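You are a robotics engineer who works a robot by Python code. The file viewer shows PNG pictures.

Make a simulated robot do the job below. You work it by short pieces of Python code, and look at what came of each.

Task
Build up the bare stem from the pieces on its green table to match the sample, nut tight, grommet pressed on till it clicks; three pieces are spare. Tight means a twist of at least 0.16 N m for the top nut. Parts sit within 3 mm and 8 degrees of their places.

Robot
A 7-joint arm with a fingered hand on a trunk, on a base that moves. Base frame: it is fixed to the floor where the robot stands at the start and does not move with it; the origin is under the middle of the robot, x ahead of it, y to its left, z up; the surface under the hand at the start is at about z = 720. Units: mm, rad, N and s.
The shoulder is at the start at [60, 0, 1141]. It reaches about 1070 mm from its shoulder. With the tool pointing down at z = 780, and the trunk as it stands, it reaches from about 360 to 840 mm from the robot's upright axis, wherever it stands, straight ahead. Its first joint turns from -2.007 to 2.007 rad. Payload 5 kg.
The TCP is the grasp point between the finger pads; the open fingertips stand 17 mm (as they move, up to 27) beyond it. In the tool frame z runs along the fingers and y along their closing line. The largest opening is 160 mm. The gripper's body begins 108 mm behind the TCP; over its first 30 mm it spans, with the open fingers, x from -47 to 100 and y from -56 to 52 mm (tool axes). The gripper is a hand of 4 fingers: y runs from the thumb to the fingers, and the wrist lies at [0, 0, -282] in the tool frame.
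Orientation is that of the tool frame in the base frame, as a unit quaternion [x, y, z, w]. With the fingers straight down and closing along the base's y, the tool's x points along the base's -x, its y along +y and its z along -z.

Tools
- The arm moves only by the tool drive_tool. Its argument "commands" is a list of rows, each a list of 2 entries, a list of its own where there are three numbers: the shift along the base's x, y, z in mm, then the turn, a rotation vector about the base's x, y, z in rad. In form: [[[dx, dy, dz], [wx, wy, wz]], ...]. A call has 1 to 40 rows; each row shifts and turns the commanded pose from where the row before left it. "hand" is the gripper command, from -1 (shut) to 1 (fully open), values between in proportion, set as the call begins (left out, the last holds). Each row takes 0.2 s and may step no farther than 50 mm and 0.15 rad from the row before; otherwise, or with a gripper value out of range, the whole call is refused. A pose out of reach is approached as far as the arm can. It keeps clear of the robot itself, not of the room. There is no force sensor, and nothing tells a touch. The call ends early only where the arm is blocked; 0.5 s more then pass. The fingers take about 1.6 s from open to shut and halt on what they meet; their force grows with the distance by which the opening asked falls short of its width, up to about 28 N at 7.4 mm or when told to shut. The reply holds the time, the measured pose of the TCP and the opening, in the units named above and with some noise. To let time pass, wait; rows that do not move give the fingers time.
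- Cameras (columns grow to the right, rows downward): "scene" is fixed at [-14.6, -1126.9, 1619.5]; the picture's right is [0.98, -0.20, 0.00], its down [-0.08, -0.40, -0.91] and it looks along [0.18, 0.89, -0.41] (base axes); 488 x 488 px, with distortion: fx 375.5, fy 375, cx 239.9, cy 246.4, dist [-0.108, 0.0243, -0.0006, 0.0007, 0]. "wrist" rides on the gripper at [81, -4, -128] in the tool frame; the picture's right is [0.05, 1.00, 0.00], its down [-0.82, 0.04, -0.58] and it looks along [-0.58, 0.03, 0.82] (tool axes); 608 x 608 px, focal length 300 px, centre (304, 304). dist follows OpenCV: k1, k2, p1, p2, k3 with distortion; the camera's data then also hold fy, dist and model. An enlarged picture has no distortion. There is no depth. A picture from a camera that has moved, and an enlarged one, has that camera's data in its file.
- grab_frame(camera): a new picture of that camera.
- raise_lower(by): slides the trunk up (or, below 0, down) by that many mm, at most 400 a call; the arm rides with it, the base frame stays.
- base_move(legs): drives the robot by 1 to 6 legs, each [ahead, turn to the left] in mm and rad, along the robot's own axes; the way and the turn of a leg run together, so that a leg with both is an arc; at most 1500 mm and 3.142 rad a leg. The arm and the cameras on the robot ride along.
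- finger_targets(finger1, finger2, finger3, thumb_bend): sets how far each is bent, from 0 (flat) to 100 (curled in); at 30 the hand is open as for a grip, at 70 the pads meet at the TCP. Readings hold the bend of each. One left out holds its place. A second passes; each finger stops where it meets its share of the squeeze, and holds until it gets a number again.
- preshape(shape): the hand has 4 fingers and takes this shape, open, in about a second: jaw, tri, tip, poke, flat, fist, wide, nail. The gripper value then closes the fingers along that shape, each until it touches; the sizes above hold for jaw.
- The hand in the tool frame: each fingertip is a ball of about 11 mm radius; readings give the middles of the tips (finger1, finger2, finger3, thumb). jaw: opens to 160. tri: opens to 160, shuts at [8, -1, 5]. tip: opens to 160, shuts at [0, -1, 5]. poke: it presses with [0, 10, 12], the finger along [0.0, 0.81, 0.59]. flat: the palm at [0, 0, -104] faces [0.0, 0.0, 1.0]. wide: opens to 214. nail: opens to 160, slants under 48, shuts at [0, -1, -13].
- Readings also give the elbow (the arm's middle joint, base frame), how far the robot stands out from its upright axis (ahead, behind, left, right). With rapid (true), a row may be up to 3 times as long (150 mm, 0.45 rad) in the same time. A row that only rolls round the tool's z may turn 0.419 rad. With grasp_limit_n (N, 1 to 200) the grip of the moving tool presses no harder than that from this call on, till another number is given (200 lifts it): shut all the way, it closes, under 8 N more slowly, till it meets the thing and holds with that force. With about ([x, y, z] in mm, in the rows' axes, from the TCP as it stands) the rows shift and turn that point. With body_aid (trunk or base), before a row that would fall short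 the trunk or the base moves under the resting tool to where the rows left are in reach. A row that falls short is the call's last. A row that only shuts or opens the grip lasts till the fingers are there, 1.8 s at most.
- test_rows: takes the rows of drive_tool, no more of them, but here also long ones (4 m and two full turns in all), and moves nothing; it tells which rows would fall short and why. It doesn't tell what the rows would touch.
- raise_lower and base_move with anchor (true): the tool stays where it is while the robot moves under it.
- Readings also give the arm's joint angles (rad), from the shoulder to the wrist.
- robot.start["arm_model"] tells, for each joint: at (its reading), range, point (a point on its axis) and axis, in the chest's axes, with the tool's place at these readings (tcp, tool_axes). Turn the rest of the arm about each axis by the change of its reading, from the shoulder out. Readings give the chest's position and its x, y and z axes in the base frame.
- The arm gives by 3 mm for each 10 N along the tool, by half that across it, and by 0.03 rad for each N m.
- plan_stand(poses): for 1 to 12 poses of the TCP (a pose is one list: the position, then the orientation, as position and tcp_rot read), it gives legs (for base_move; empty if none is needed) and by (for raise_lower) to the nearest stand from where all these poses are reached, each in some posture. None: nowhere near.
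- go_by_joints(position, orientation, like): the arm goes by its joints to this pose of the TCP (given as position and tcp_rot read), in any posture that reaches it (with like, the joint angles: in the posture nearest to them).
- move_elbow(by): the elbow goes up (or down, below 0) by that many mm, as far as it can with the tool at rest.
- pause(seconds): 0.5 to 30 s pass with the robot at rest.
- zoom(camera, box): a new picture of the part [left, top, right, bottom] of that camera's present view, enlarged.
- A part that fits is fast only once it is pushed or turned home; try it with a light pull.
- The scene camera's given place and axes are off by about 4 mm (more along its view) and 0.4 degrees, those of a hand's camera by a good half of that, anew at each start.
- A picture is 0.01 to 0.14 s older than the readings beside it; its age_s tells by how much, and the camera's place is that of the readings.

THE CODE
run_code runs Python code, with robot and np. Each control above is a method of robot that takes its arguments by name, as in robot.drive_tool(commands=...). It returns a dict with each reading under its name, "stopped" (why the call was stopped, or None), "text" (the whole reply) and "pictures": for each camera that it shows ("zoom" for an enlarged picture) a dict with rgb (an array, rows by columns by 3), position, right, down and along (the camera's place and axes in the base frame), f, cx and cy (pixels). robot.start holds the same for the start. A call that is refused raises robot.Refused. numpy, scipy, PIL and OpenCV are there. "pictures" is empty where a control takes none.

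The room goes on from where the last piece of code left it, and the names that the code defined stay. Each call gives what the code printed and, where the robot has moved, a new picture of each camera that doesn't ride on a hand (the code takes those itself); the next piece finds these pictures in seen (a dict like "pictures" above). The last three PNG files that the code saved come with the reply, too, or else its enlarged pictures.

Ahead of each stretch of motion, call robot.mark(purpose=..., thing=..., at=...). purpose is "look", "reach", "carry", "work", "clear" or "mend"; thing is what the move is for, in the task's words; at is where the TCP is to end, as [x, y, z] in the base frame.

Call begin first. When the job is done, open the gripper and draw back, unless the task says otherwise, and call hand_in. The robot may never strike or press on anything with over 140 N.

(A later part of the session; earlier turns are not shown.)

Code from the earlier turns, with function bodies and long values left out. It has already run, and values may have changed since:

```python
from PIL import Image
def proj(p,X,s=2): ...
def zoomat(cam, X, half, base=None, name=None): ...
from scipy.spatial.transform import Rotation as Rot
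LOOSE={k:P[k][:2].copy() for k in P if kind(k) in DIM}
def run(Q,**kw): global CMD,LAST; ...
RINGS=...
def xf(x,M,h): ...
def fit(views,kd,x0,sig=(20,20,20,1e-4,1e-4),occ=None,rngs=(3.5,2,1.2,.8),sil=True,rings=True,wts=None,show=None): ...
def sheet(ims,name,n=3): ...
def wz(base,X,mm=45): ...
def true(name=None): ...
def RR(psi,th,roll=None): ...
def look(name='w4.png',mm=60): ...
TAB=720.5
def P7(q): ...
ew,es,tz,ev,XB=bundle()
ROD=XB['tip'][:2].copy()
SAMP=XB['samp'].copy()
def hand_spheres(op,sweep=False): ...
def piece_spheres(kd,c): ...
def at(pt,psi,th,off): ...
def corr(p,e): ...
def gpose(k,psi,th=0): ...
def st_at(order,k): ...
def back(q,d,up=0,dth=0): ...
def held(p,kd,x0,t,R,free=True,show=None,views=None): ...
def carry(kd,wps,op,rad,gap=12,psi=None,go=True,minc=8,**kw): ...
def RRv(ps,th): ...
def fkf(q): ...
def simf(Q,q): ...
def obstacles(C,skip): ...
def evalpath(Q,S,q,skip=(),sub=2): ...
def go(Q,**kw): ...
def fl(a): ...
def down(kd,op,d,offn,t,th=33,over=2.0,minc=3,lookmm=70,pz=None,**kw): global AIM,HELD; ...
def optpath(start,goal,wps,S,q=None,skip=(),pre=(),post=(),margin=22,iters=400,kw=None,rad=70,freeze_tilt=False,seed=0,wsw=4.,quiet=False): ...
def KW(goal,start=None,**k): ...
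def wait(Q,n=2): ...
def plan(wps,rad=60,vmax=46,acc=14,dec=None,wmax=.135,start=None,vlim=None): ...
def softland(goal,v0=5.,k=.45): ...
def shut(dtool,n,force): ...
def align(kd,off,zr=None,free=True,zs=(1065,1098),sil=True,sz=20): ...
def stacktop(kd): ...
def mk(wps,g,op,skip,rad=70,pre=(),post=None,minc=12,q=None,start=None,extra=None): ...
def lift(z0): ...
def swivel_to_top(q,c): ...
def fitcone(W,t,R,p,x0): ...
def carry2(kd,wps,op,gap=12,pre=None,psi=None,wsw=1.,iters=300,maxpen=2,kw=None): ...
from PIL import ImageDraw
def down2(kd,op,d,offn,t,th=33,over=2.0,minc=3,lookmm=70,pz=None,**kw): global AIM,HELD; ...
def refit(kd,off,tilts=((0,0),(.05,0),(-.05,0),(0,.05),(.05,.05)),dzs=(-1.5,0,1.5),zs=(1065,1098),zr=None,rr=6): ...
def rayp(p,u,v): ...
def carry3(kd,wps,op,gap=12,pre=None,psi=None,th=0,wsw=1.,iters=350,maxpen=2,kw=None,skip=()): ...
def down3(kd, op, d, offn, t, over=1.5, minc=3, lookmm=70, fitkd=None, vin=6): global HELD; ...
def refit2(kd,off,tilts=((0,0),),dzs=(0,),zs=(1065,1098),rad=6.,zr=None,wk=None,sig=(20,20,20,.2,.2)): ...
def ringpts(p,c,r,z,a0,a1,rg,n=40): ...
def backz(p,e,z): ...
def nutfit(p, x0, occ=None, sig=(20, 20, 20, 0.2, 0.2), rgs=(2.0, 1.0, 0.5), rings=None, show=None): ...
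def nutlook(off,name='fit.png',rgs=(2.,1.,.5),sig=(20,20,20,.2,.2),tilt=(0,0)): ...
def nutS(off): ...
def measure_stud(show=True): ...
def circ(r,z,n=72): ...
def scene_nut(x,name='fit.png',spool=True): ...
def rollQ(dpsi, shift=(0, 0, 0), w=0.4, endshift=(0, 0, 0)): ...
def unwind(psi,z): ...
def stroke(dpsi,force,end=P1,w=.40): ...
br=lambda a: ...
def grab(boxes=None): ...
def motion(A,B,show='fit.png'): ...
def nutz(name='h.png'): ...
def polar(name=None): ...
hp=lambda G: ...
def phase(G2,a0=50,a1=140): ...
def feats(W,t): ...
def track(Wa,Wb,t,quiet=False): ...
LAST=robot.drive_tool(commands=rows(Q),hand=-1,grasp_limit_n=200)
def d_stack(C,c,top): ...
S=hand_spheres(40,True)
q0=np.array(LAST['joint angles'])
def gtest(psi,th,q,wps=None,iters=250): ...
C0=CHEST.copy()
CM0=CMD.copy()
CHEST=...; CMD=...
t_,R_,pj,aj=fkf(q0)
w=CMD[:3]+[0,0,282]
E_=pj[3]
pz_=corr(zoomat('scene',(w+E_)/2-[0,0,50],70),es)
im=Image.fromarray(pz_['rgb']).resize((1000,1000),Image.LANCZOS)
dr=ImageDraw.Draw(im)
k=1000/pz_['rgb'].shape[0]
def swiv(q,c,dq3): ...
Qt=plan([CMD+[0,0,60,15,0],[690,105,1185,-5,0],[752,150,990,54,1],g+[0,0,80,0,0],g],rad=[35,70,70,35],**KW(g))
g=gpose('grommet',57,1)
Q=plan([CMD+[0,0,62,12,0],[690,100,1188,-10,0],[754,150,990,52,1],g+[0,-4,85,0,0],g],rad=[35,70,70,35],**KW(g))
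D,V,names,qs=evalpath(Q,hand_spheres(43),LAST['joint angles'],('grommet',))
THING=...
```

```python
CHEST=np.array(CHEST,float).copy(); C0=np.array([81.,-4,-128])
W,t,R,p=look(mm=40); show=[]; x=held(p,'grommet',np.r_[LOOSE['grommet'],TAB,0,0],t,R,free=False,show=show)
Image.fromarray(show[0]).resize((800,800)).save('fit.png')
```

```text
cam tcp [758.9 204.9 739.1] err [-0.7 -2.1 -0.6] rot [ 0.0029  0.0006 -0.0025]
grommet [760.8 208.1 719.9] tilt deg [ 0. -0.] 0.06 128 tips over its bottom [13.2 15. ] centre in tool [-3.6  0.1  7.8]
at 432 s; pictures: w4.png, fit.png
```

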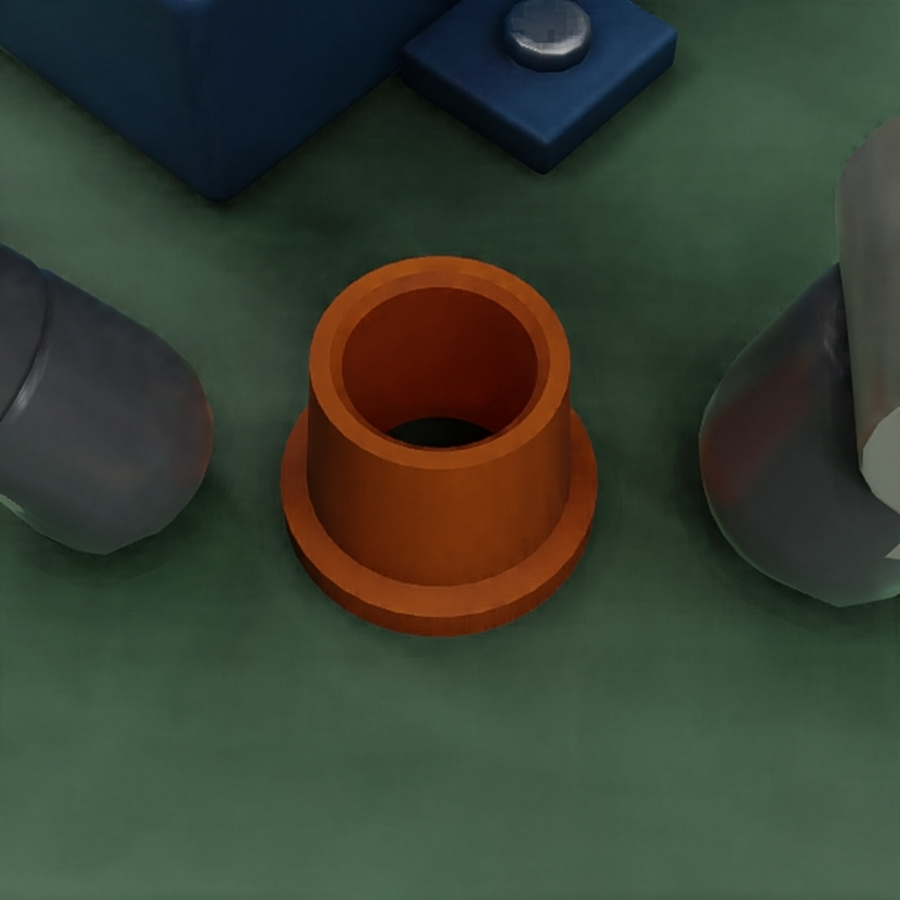

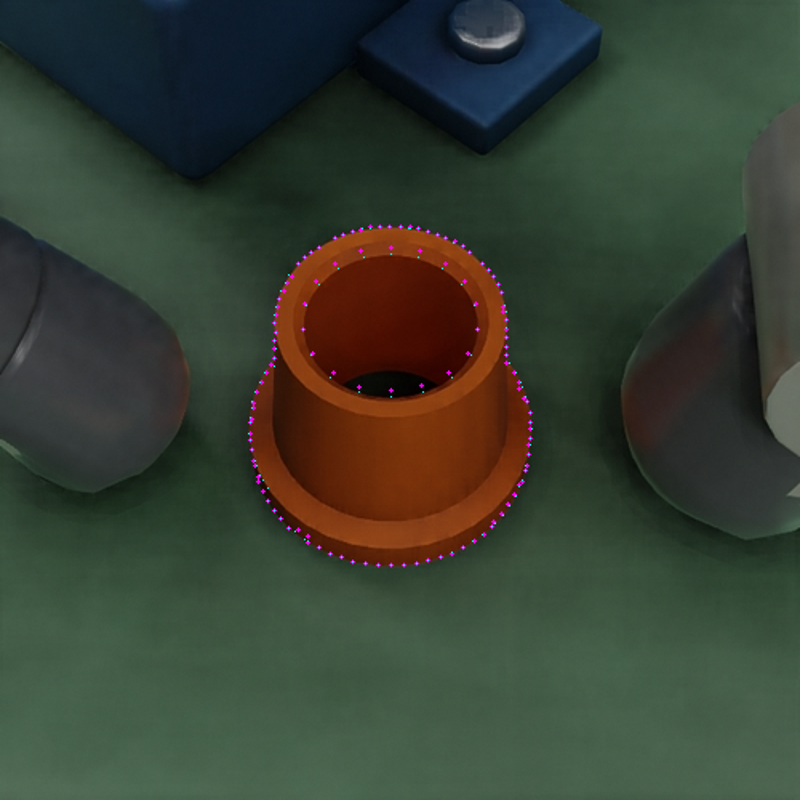

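```python
RINGS['grommet']=[(8.5,22)]
x,e,n=fit([p],'grommet',x,sig=(20,20,20,1e-4,1e-4),rngs=(1,.6)); off=R.T@(x[:3]+[0,0,11.5]-t); print(np.round(x,1),e,n,np.round(off,1))
c1=CMD+np.r_[(R@np.array([off[0]*.9,off[1]+1.0,0]))[:2],0.3,0,0]
run(np.array([CMD,(CMD+c1)/2,c1]))
r=shut((0,0,0),3,8)
if 17<r['grip_width']<26:
    robot.mark(purpose='carry',thing=THING,at=[635.,106.,1143.])
    run(np.array([CMD+[0,0,z,0,0] for z in (0,2,6,12)]))
W,t,R,p=look(mm=40); show=[]; x=held(p,'grommet',np.r_[t+R@np.array([0,-1,8])-[0,0,11.5],0,0],t,R,show=show); off=R.T@(x[:3]+[0,0,11.5]-t)
Image.fromarray(show[0]).resize((800,800)).save('fit.png')
```

```text
[760.8 208.1 719.9   0.   -0. ] 0.04 128 [-3.6  0.1  7.8]
t 433.2 stop None pos [758.3, 209.4, 739.1] err [-2.1 -1.  -0.9] rot err [-0.0009  0.001  -0.0022] grip 43.9 tips [0.0, 32.9, 6.9] [0.1, -34.9, 4.1] q [-0.257, 1.281, 0.147, 1.459, -0.45, 0.475, -2.082] elbow [588.8, 102.1, 1366.0] chest z 1290.7
t 435.3 stop None pos [758.8, 209.2, 738.9] err [-1.6 -1.2 -1.1] rot err [-0.0009  0.001  -0.0022] grip 20.4 tips [-0.5, 18.7, 5.7] [0.0, -22.4, 4.4] q [-0.257, 1.283, 0.148, 1.457, -0.45, 0.475, -2.084] elbow [587.6, 101.8, 1364.1] chest z 1290.7
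[15.0, 66.0, 19.0, 65.0]
t 436.4 stop None pos [759.6, 209.4, 753.0] err [-0.8 -1.   1. ] rot err [ 0.0001 -0.0007 -0.0049] grip 20.6 tips [-0.5, 18.7, 5.7] [0.0, -22.4, 4.4] q [-0.251, 1.255, 0.152, 1.48, -0.452, 0.482, -2.086] elbow [585.0, 101.4, 1372.1] chest z 1290.7
cam tcp [759.8 208.4 750.7] err [-0.6 -2.  -1.3] rot [ 0.0013 -0.0004 -0.0021]
grommet [761.  206.9 732.2] tilt deg [ 0.9 -1. ] 0.04 86 tips over its bottom [12.8 14.1] centre in tool [ 0.7 -1.8  7. ]
at 436 s; pictures: scene, w4.png, fit.png
```

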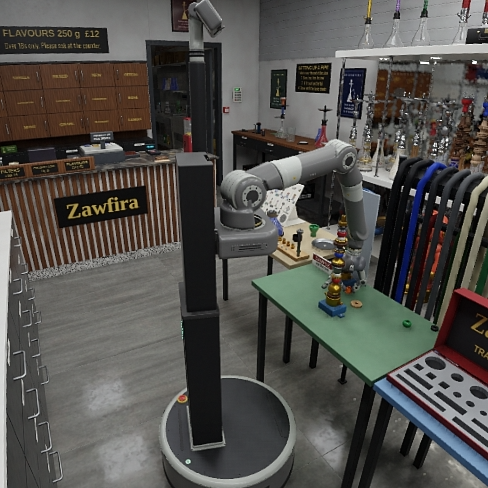

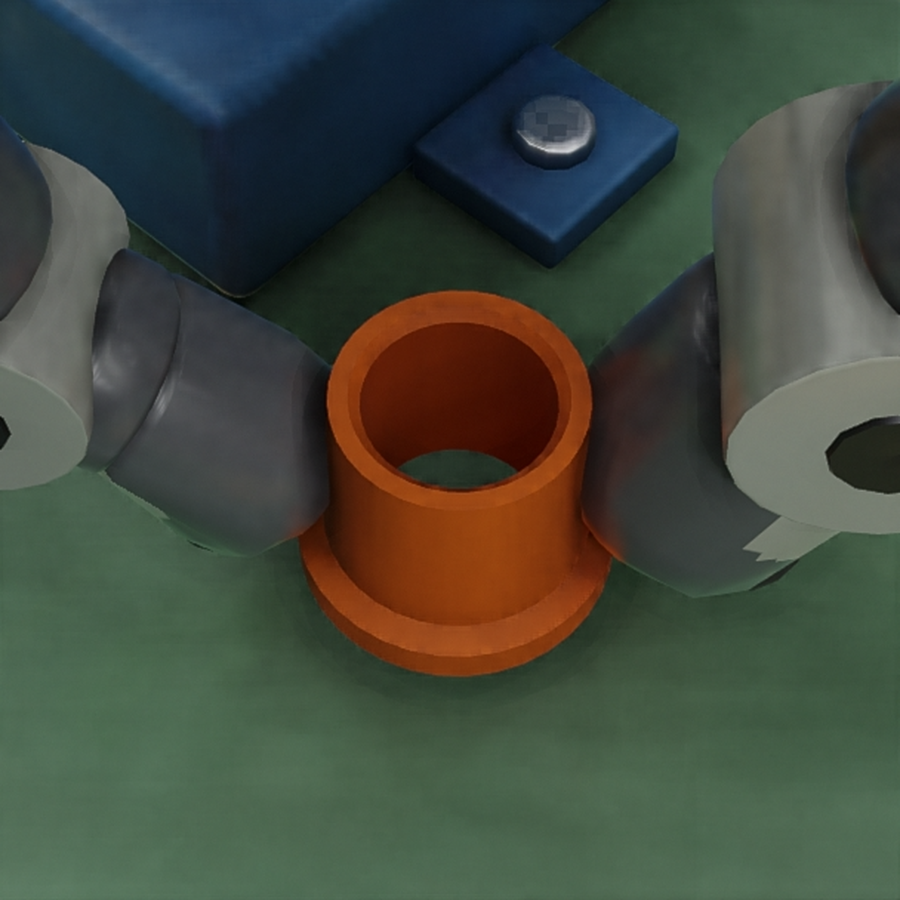

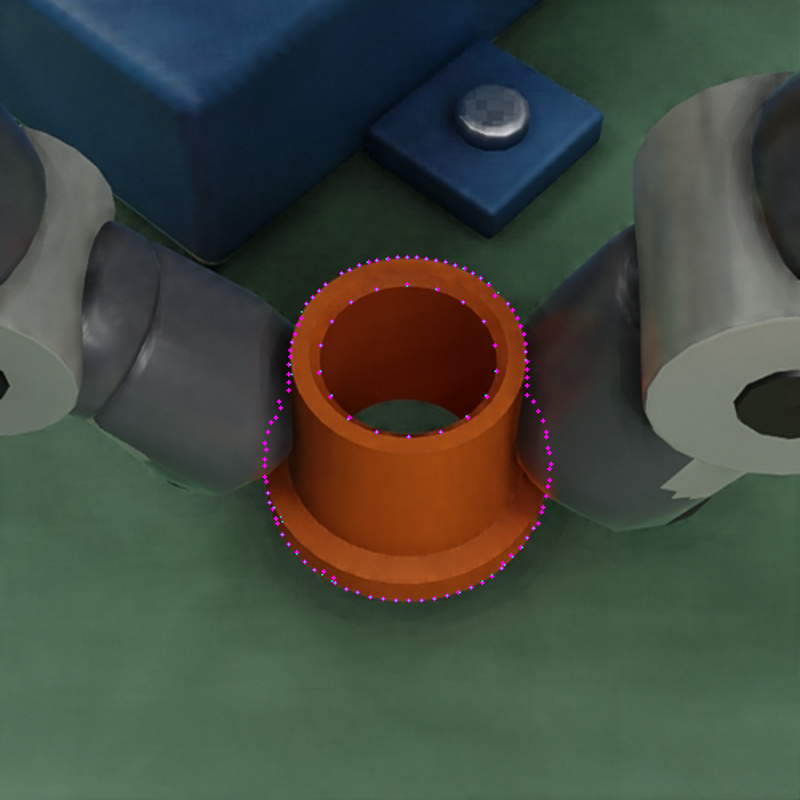

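```python
LOOSE.pop('grommet'); HELD=off.copy()
top=at([635.9,106.0,1147.4+8+11.5],70,0,HELD)
S=np.vstack([hand_spheres(21,True),piece_spheres('grommet',HELD)])
Q,c,pen=optpath(CMD,top,[[752,150,990,55,1],[690,112,1195,62,0]],S,pre=[CMD+[0,-4,70,0,0]],post=[top+[0,0,14,0,0]],kw=dict(vmax=42,acc=9,dec=7),freeze_tilt=True,wsw=1.,iters=400)
def gromlook(zb=None,zsee=1150):
    W,t,R=true(); tp=[t+R@np.array(a) for a in LAST['fingertips']]; occ=np.array([[*tp[1],12.5],[*tp[3],14.5]]); show=[]
    c=t+R@HELD; p=wz(W,c-[0,0,12],38)
    x,e,n=fit([p],'grommet',np.r_[c-[0,0,11.5],0,0],sig=(20,20,20,.2,.2),occ=occ,rngs=(3,2,1.2,.6),show=show); bot=xf(x,np.zeros((1,3)),23)[0]; offn=R.T@(x[:3]+[0,0,11.5]-t)
    print('grommet bottom (wrist)',np.round(bot,2),'tilt',np.round(np.degrees(x[3:]),1),e,n,'centre in tool',np.round(offn,2))
    ps=corr(zoomat('scene',[*ROD,zsee],13),es)
    xs,e2,m2=fit([ps],'grommet',np.r_[635.8,103.6,x[2]+1,x[3:]],sig=(3,.1,4,.02,.02),occ=occ,rngs=(3,2,1.2,.6),show=show); bs=xf(xs,np.zeros((1,3)),23)[0]
    print('grommet bottom (scene)',np.round(bs,2),np.round(np.degrees(xs[3:]),1),e2,m2,'lateral to nut',round((bs[:2]-ROD)@np.array([.882,-.471])-.15,2),'over nut body',round(bs[2]-1124.55,2))
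    sheet([np.array(Image.fromarray(a).resize((700,700))) for a in show],'fit.png',2); return x,bot,bs,offn,t,R,p
if pen<3:
    robot.mark(purpose='carry',thing=THING,at=fl(top-[0,0,31,0,0])); go(Q)
    x,bot,bs,offn,t,R,p=gromlook()
    show=[]; xn,e,n=nutfit(p,[635.9,106.2,1107.4,0,0],sig=(20,20,20,1e-4,1e-4),rings=[(15,16,-95,95),(16,15,-60,60),(16,1,-55,55)],rgs=(2.5,1,.5),show=show); print('nut',np.round(xn[:3],2),e,n,'grommet-nut',np.round(bot-xn[:3]-[0,0,40],2))
    Image.fromarray(show[0]).resize((800,800)).save('w4.png')
```

```text
cost 14.0 pen 0.4 rows 18 its 399 wps [[745, 165, 981, 57, 1], [684, 129, 1151, 56, 0]]
 clr 14samp 14samp 15samp 16samp 19samp 26samp 26stac 26stac 26stac 22stac 27stac 30stac 29stac 18stac 11stac 9stac 13stac 9stac 6stac
 margins [1.7  0.46 2.2  0.47 2.41 1.78 0.24] q end [ 0.09  0.15  0.36  2.09 -0.35  1.06 -2.76]
t 440.5 stop None pos [634.3, 106.5, 1174.5] err [-0.1 -0.8  0.6] rot err [-0.0016 -0.0011 -0.0019] grip 20.6 tips [-0.5, 18.7, 5.7] [0.0, -22.4, 4.4] q [0.07, 0.15, 0.344, 2.094, -0.349, 1.059, -2.761] elbow [316.5, 9.7, 1667.5] chest z 1290.9
cam tcp [ 634.9  107.3 1176. ] err [0.5 0.1 2.1] rot [ 0.0028 -0.0014 -0.005 ]
grommet bottom (wrist) [ 636.51  106.45 1156.8 ] tilt [-0.7  0.1] 0.04 79 centre in tool [ 0.15 -1.78  7.66]
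grommet bottom (scene) [ 636.22  103.48 1157.31] [-0.6 -0.1] 0.05 80 lateral to nut 0.38 over nut body 32.76
nut [ 636.12  106.62 1107.8 ] 0.038 120 grommet-nut [ 0.39 -0.17  9.  ]
at 440 s; pictures: scene, fit.png, w4.png
```

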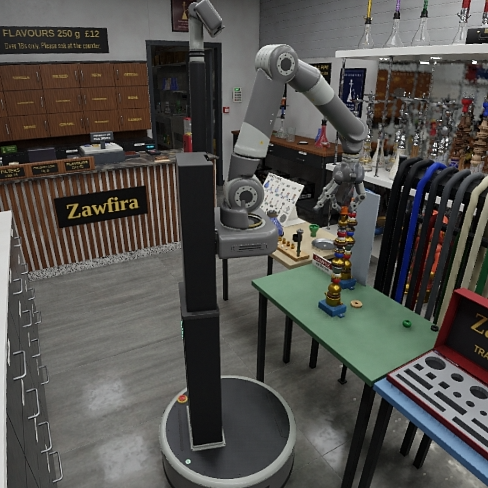

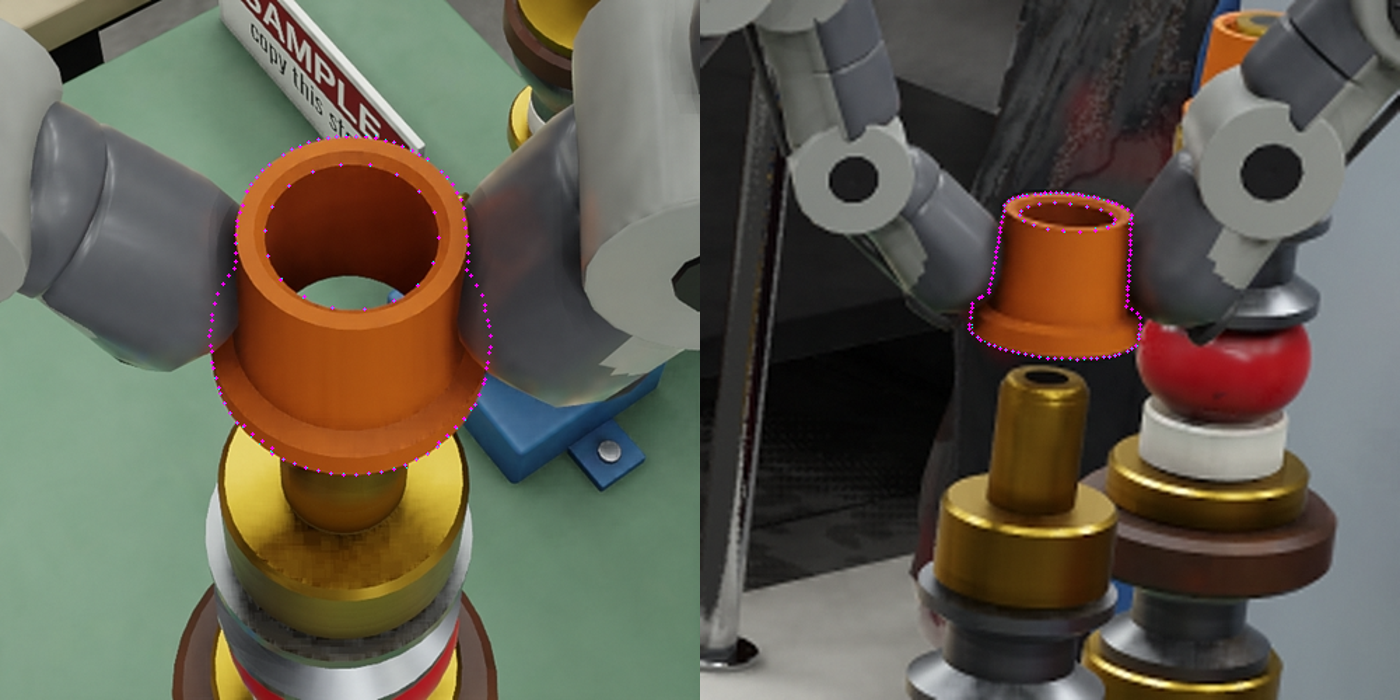

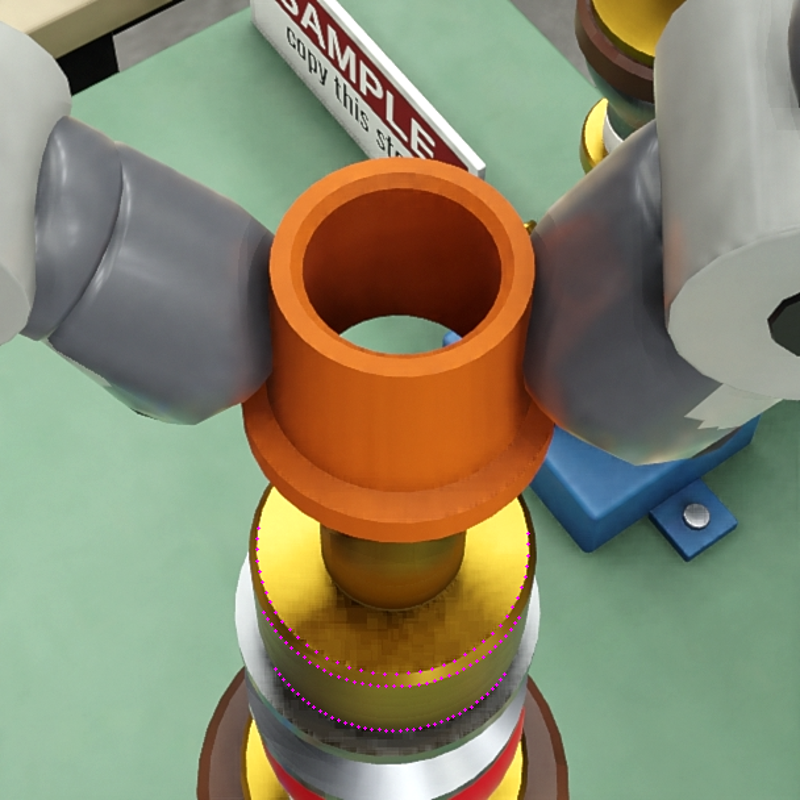

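```python
HELD=offn.copy(); e=CMD+[-.3,.15,-32.8,0,0]
go(plan([CMD+[-.3,.15,-5,0,0],e],rad=3,vmax=6,acc=4,dec=2))
x,bot,bs,offn,t,R,p=gromlook(zsee=1130)
zoomat('scene',[*ROD,1130],7,name='h.png')
```

```text
t 442.5 stop None pos [632.7, 105.5, 1142.8] err [-1.4 -1.9  1.7] rot err [-0.0016 -0.0011 -0.0036] grip 20.6 tips [-0.5, 18.7, 5.7] [0.0, -22.4, 4.4] q [0.061, 0.204, 0.34, 2.131, -0.347, 0.955, -2.704] elbow [332.8, 2.2, 1663.7] chest z 1290.9
cam tcp [ 634.3  106.2 1142.4] err [ 0.2 -1.3  1.3] rot [ 0.0008 -0.0025 -0.0055]
grommet bottom (wrist) [ 636.07  102.75 1126.06] tilt [-3.6 -1.4] 0.14 89 centre in tool [ 2.01 -2.34  4.89]
grommet bottom (scene) [ 636.37  103.03 1124.4 ] [-2.8 -1.4] 0.24 80 lateral to nut 0.72 over nut body -0.15
at 442 s; pictures: scene, fit.png, h.png
```

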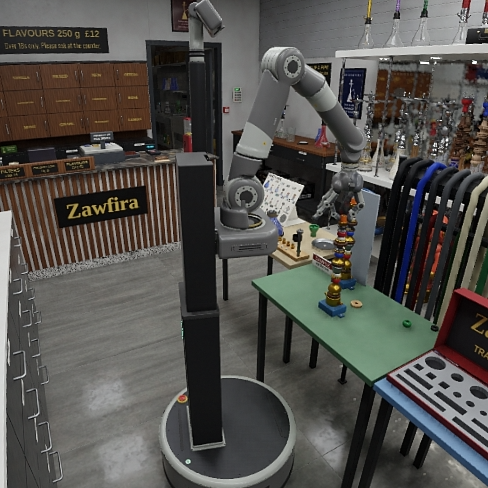

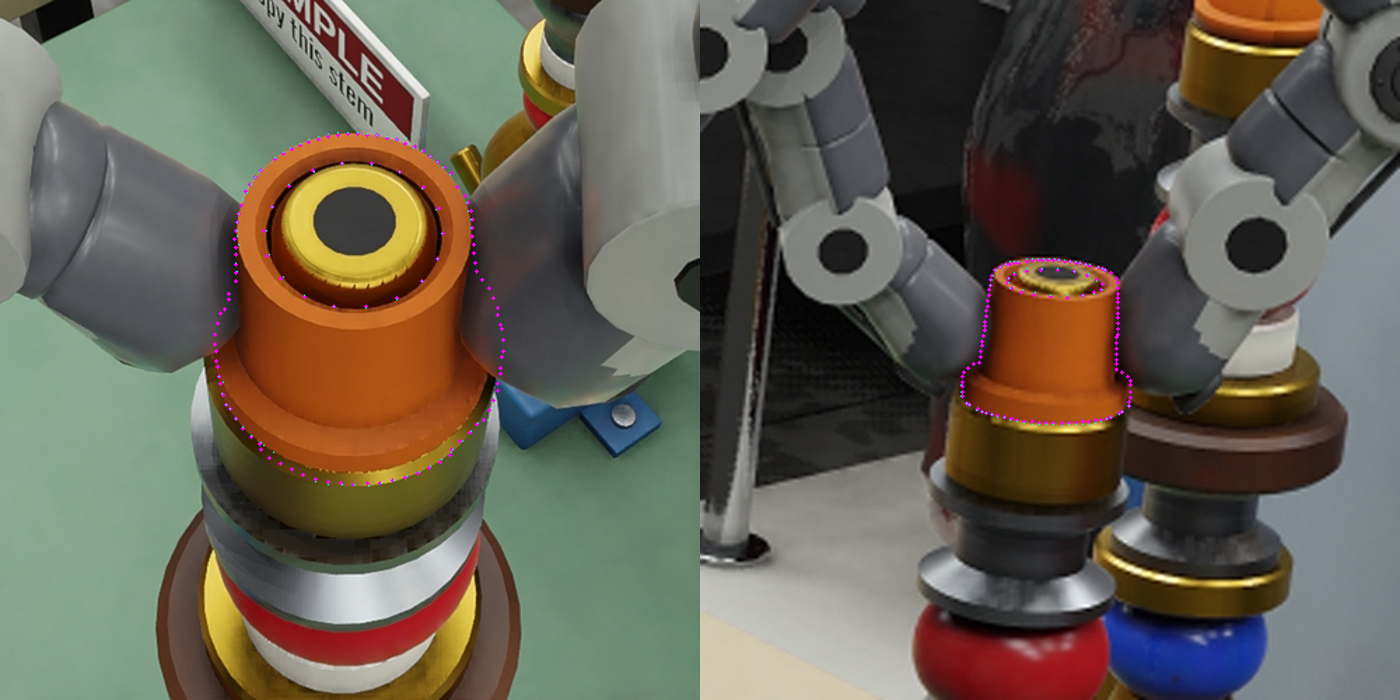

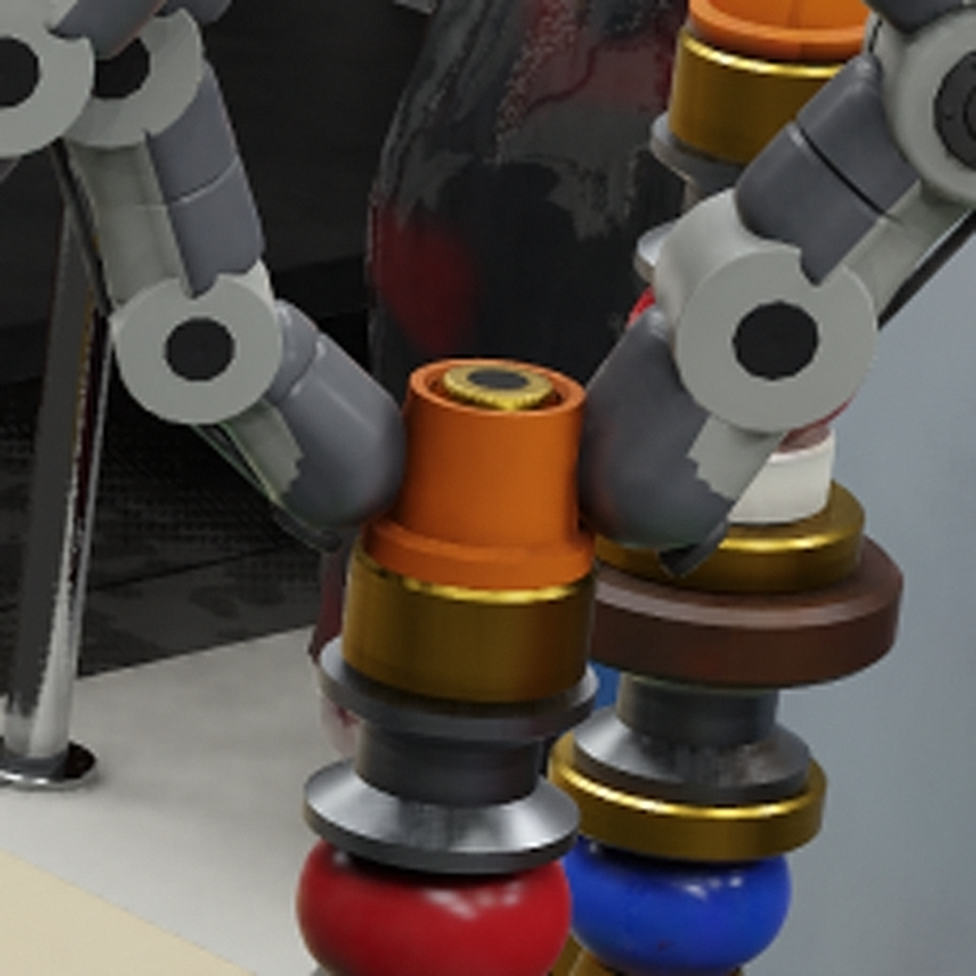

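```python
def rimgap(name='w4.png'):
    W,t,R=true(); c=t+R@HELD; p=wz(W,c+[0,0,9],20); show=[]
    g_,e,n=nutfit(p,np.r_[c+[0,0,11.5],0,0],sig=(20,20,20,1e-4,1e-4),rings=[(11.2,0,-180,171),(8.5,-1,100,260),(11.2,0,120,240)],rgs=(2,1.,.5))
    d_,e2,n2=nutfit(p,np.r_[g_[:3]+[0,0,.7],0,0],sig=(20,20,20,1e-4,1e-4),rings=[(3.95,0,-180,171),(3.95,0,-175,176)],rgs=(1.5,.8,.4))
    # both share one axis: put the dot's centre on the line of sight where it meets the rim's axis
    o=np.array(p['position']); v=d_[:3]-o; h=v[:2]/np.linalg.norm(v[:2]); s=((g_[:2]-o[:2])@h)/(v[:2]@h); X=o+s*v
    print('rim',np.round(g_[:3],2),e,'dot',np.round(d_[:3],2),e2,'spigot over rim (shared axis)',round(X[2]-g_[2],2),'rim in tool',np.round(R.T@(g_[:3]-t),2))
    ps=corr(zoomat('scene',[*ROD,1140],6),es); sh=[]
    gs,e3,n3=nutfit(ps,[635.85,103.6,1147.6,0,0],sig=(.5,.05,5,1e-4,1e-4),rings=[(11.2,0,110,250),(11.2,0,105,255),(11.2,0,100,260)],rgs=(3.,1.2,.6),show=sh)
    print('scene rim z',round(gs[2],2),e3,n3,'(spigot top 1148.55)')
    sheet([np.array(Image.fromarray(a).resize((700,700),Image.LANCZOS)) for a in (p['rgb'][::-1,::-1],sh[0])],name,2); return gs[2]
z0=rimgap('w5.png'); SEAT=CMD.copy()
robot.mark(purpose='work',thing=THING,at=fl(CMD+[0,0,-7,0,0]))
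run(np.array([CMD]*3+[CMD+[0,0,-z,0,0] for z in (1.5,3.5,5.5,7,7,7)]),hand=-1,grasp_limit_n=20)
z1=rimgap()
```

```text
cam tcp [ 634.3  106.2 1142.4] err [ 0.2 -1.3  1.3] rot [ 0.0008 -0.0025 -0.0055]
rim [ 636.06  105.48 1146.8 ] 0.022 dot [ 636.1   105.51 1147.87] 0.013 spigot over rim (shared axis) 1.14 rim in tool [ 0.02 -1.9  -4.37]
scene rim z 1147.41 0.058 120 (spigot top 1148.55)
t 444.1 stop None pos [634.2, 107.0, 1140.3] err [ 0.1 -0.4  6.2] rot err [ 0.0016  0.0011 -0.0036] grip 20.8 tips [1.1, 17.0, 4.1] [-0.9, -20.8, 2.7] q [0.061, 0.211, 0.34, 2.128, -0.347, 0.955, -2.705] elbow [335.3, 7.7, 1664.0] chest z 1290.3
cam tcp [ 635.2  105.5 1140.8] err [ 1.  -1.9  6.7] rot [ 0.0014  0.0002 -0.0057]
rim [ 640.95  117.53 1122.65] 0.149 dot [ 636.71  105.19 1147.01] 0.012 spigot over rim (shared axis) 4.86 rim in tool [-13.24  -1.28  18.17]
scene rim z 1147.41 0.059 120 (spigot top 1148.55)
at 444 s; pictures: scene, w5.png, w4.png
```

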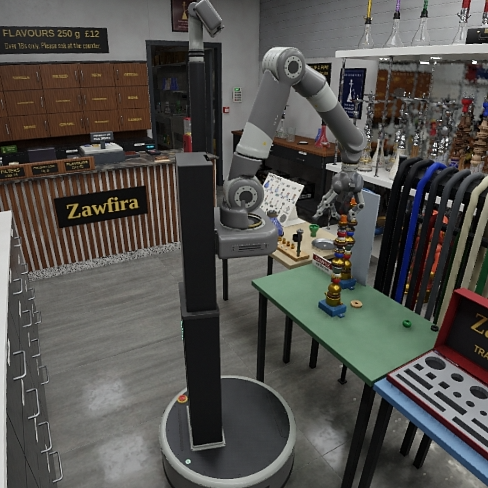

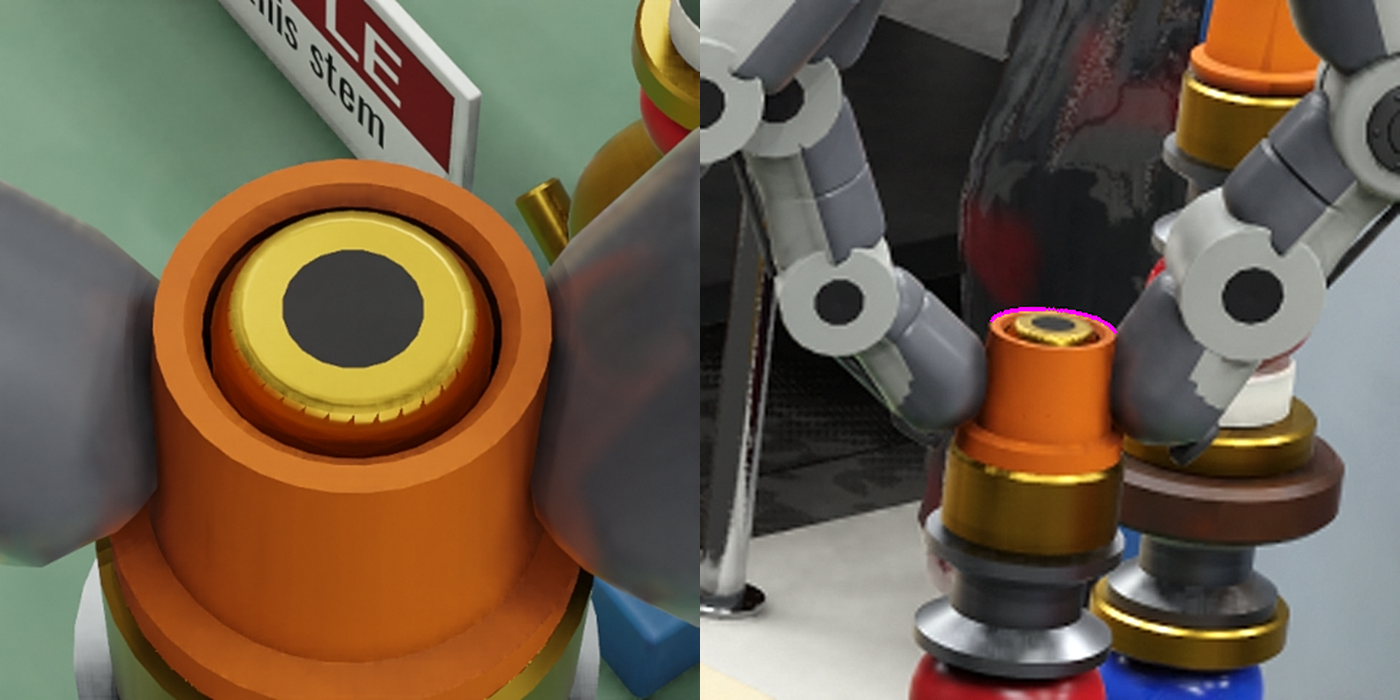

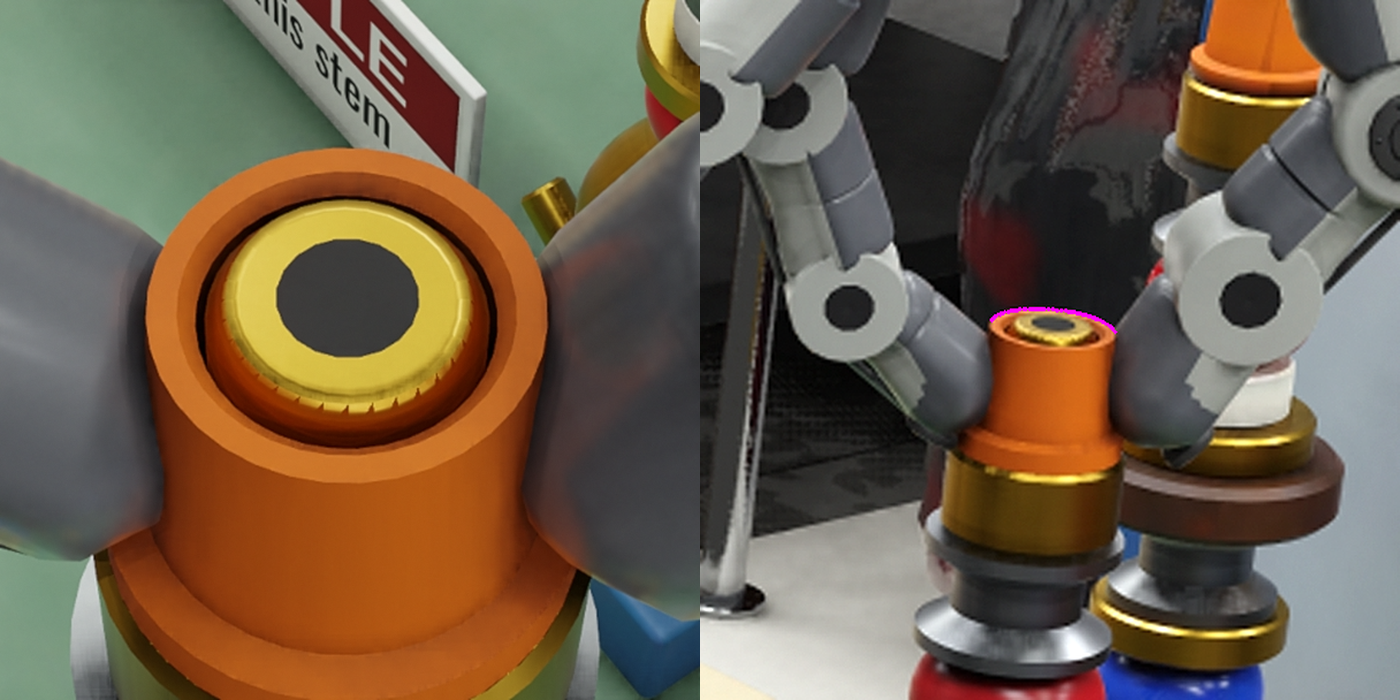

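```python
robot.mark(purpose='work',thing=THING,at=fl(SEAT+[0,0,2,0,0]))
run(np.array([CMD]+[SEAT+[0,0,z,0,0] for z in (-4.5,-2,0,1.2,2)]))
z2=rimgap()
```

```text
t 445.2 stop None pos [635.1, 106.1, 1140.3] err [ 1.  -1.3 -2.8] rot err [ 0.0016  0.0011 -0.0036] grip 20.1 tips [1.1, 17.0, 4.1] [-0.9, -20.8, 2.7] q [0.063, 0.206, 0.34, 2.128, -0.347, 0.96, -2.71] elbow [334.4, 5.4, 1658.2] chest z 1291.4
cam tcp [ 636.7  106.4 1141.8] err [ 2.6 -1.1 -1.3] rot [ 0.0024  0.0019 -0.0057]
rim [ 637.89  105.76 1146.79] 0.02 dot [ 637.94  105.79 1147.85] 0.015 spigot over rim (shared axis) 1.12 rim in tool [ 0.15 -1.27 -4.95]
scene rim z 1147.44 0.01 120 (spigot top 1148.55)
at 445 s; pictures: scene, w4.png
```

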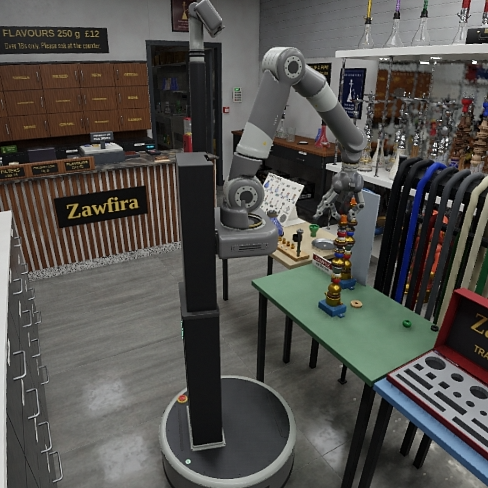

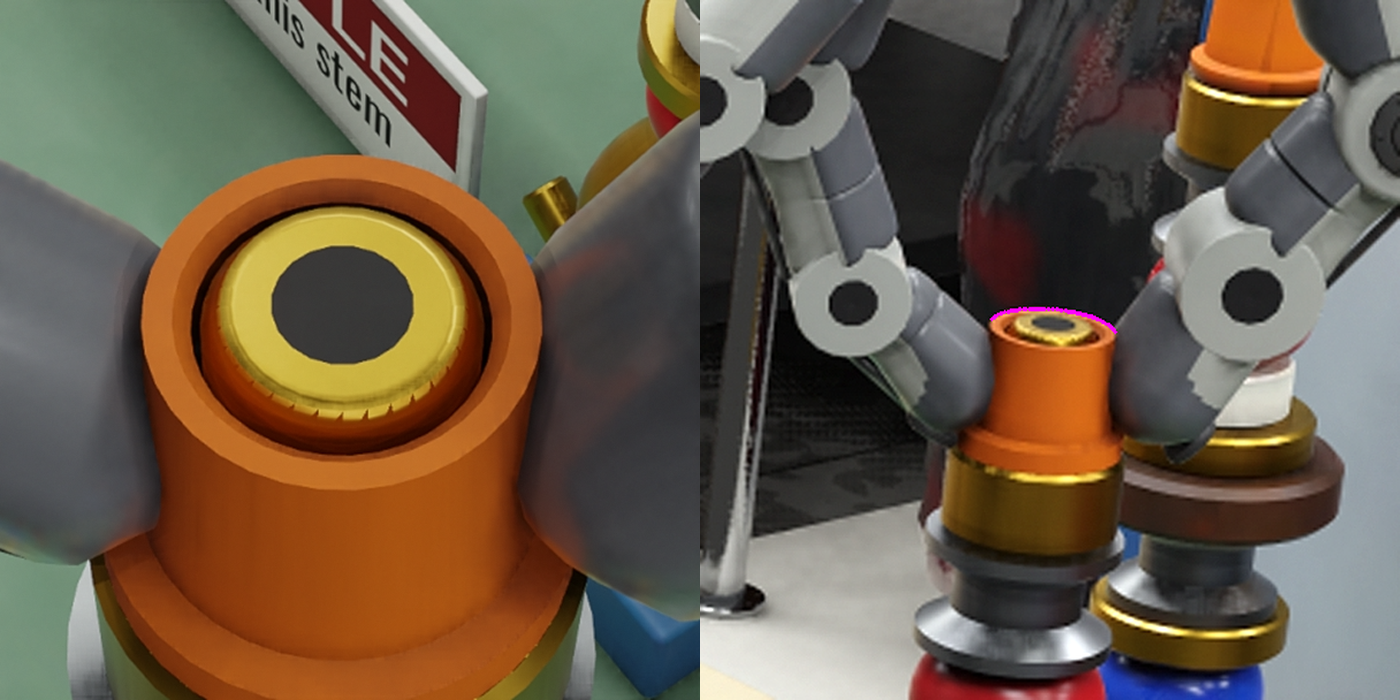

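```python
run(np.array([CMD,CMD+[0,0,.8,0,0],CMD+[0,0,1.5,0,0]]))
z3=rimgap()
```

```text
t 445.9 stop None pos [635.0, 106.1, 1140.6] err [ 0.9 -1.3 -4. ] rot err [ 0.0005  0.0028 -0.0036] grip 19.7 tips [1.1, 17.0, 4.1] [-0.9, -20.8, 2.7] q [0.065, 0.206, 0.34, 2.128, -0.346, 0.962, -2.71] elbow [333.6, 6.6, 1663.1] chest z 1291.5
cam tcp [ 636.7  106.3 1142.1] err [ 2.6 -1.1 -2.5] rot [ 0.0023  0.0022 -0.0057]
rim [ 637.9   105.83 1146.57] 0.021 dot [ 637.93  105.84 1147.66] 0.014 spigot over rim (shared axis) 1.12 rim in tool [ 0.06 -1.28 -4.45]
scene rim z 1147.45 0.013 120 (spigot top 1148.55)
at 446 s; pictures: scene, w4.png
```

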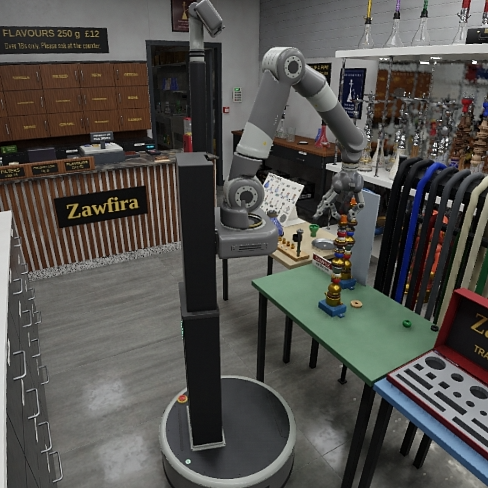

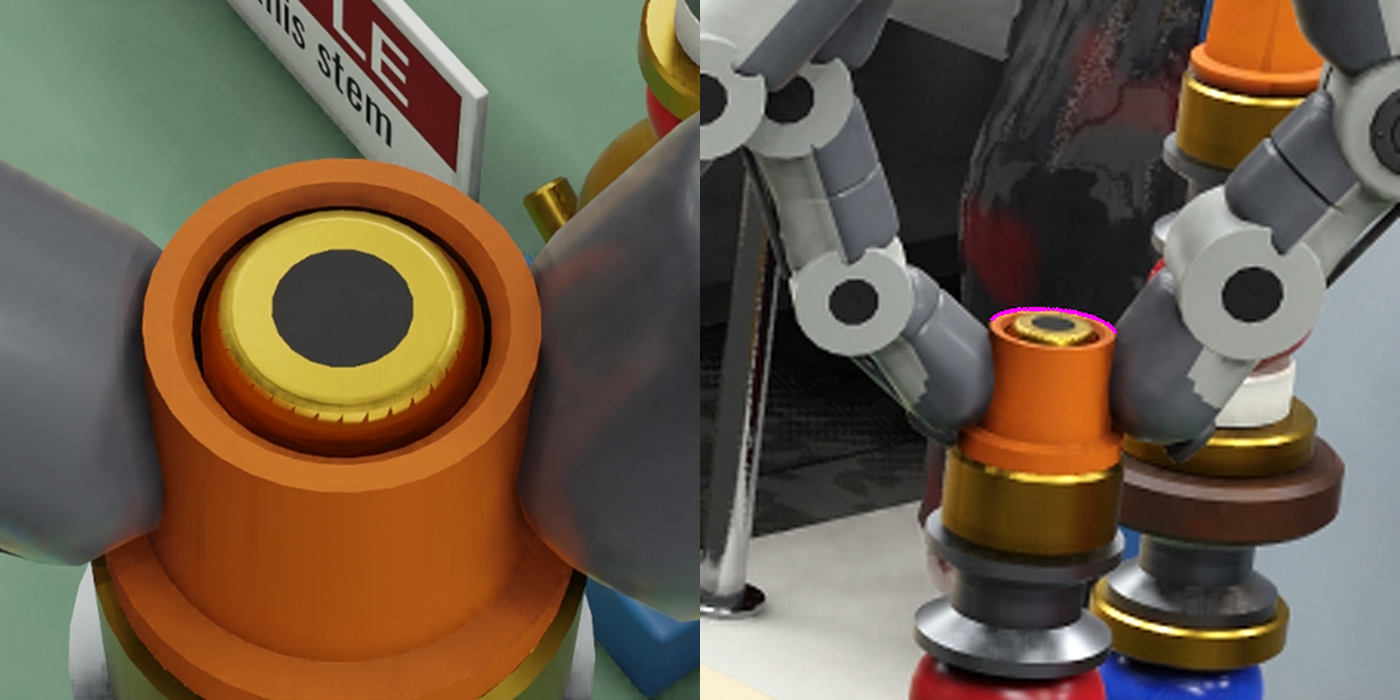

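```python
STACKTOP=1148
e=np.array([525.,140.,1255.,70,0]); Q=plan([CMD+[0,0,62,0,0],e],rad=35,vmax=36,acc=9,dec=8)
D,V,names,qs=evalpath(Q,hand_spheres(100),LAST['joint angles'],()); print(' '.join('%d%s'%(V[:,i].min(),names[V[:,i].argmin()][:4]) for i in range(0,len(D),2)),np.round(qs[-1],2))
robot.mark(purpose='clear',thing=THING,at=fl(e))
go(wait(Q,2),hand=1)
A_=zoomat('scene',[*ROD,940],62)['rgb']
Image.fromarray(A_).resize((1100,1100),Image.LANCZOS).save('h.png')
ims=[]
for c_ in (ROD,SAMP[:2]):
    col=[]
    for zc in (1085,965,845):
        pz_=zoomat('scene',[*c_,zc],19 if c_ is ROD else 16.5); a=pz_['rgb']; n=a.shape[0]; col.append(np.array(Image.fromarray(a[:,n//5:-n//5]).resize((270,450),Image.LANCZOS)))
    ims.append(col)
Image.fromarray(np.hstack([ims[j][i] for i in range(3) for j in range(2)])).save('fit.png')
Image.fromarray(zoomat('scene',[760,40,740],62)['rgb']).resize((900,900),Image.LANCZOS).save('w4.png')
```

```text
32stac 33stac 34stac 40stac 50stac 56stac 67stac 77stac 87stac 94stac 96stac [ 0.02 -0.21  0.4   2.23 -0.28  1.31 -2.83]
t 450.3 stop None pos [523.1, 138.9, 1253.5] err [-1.9 -1.1 -1.5] rot err [-0.0005 -0.0028 -0.0063] grip 159.2 tips [-0.6, 90.7, 6.2] [0.8, -92.5, 3.9] q [0.01, -0.211, 0.391, 2.236, -0.274, 1.299, -2.819] elbow [174.4, 15.9, 1678.1] chest z 1291.6
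at 450 s; pictures: scene, h.png, fit.png, w4.png
```

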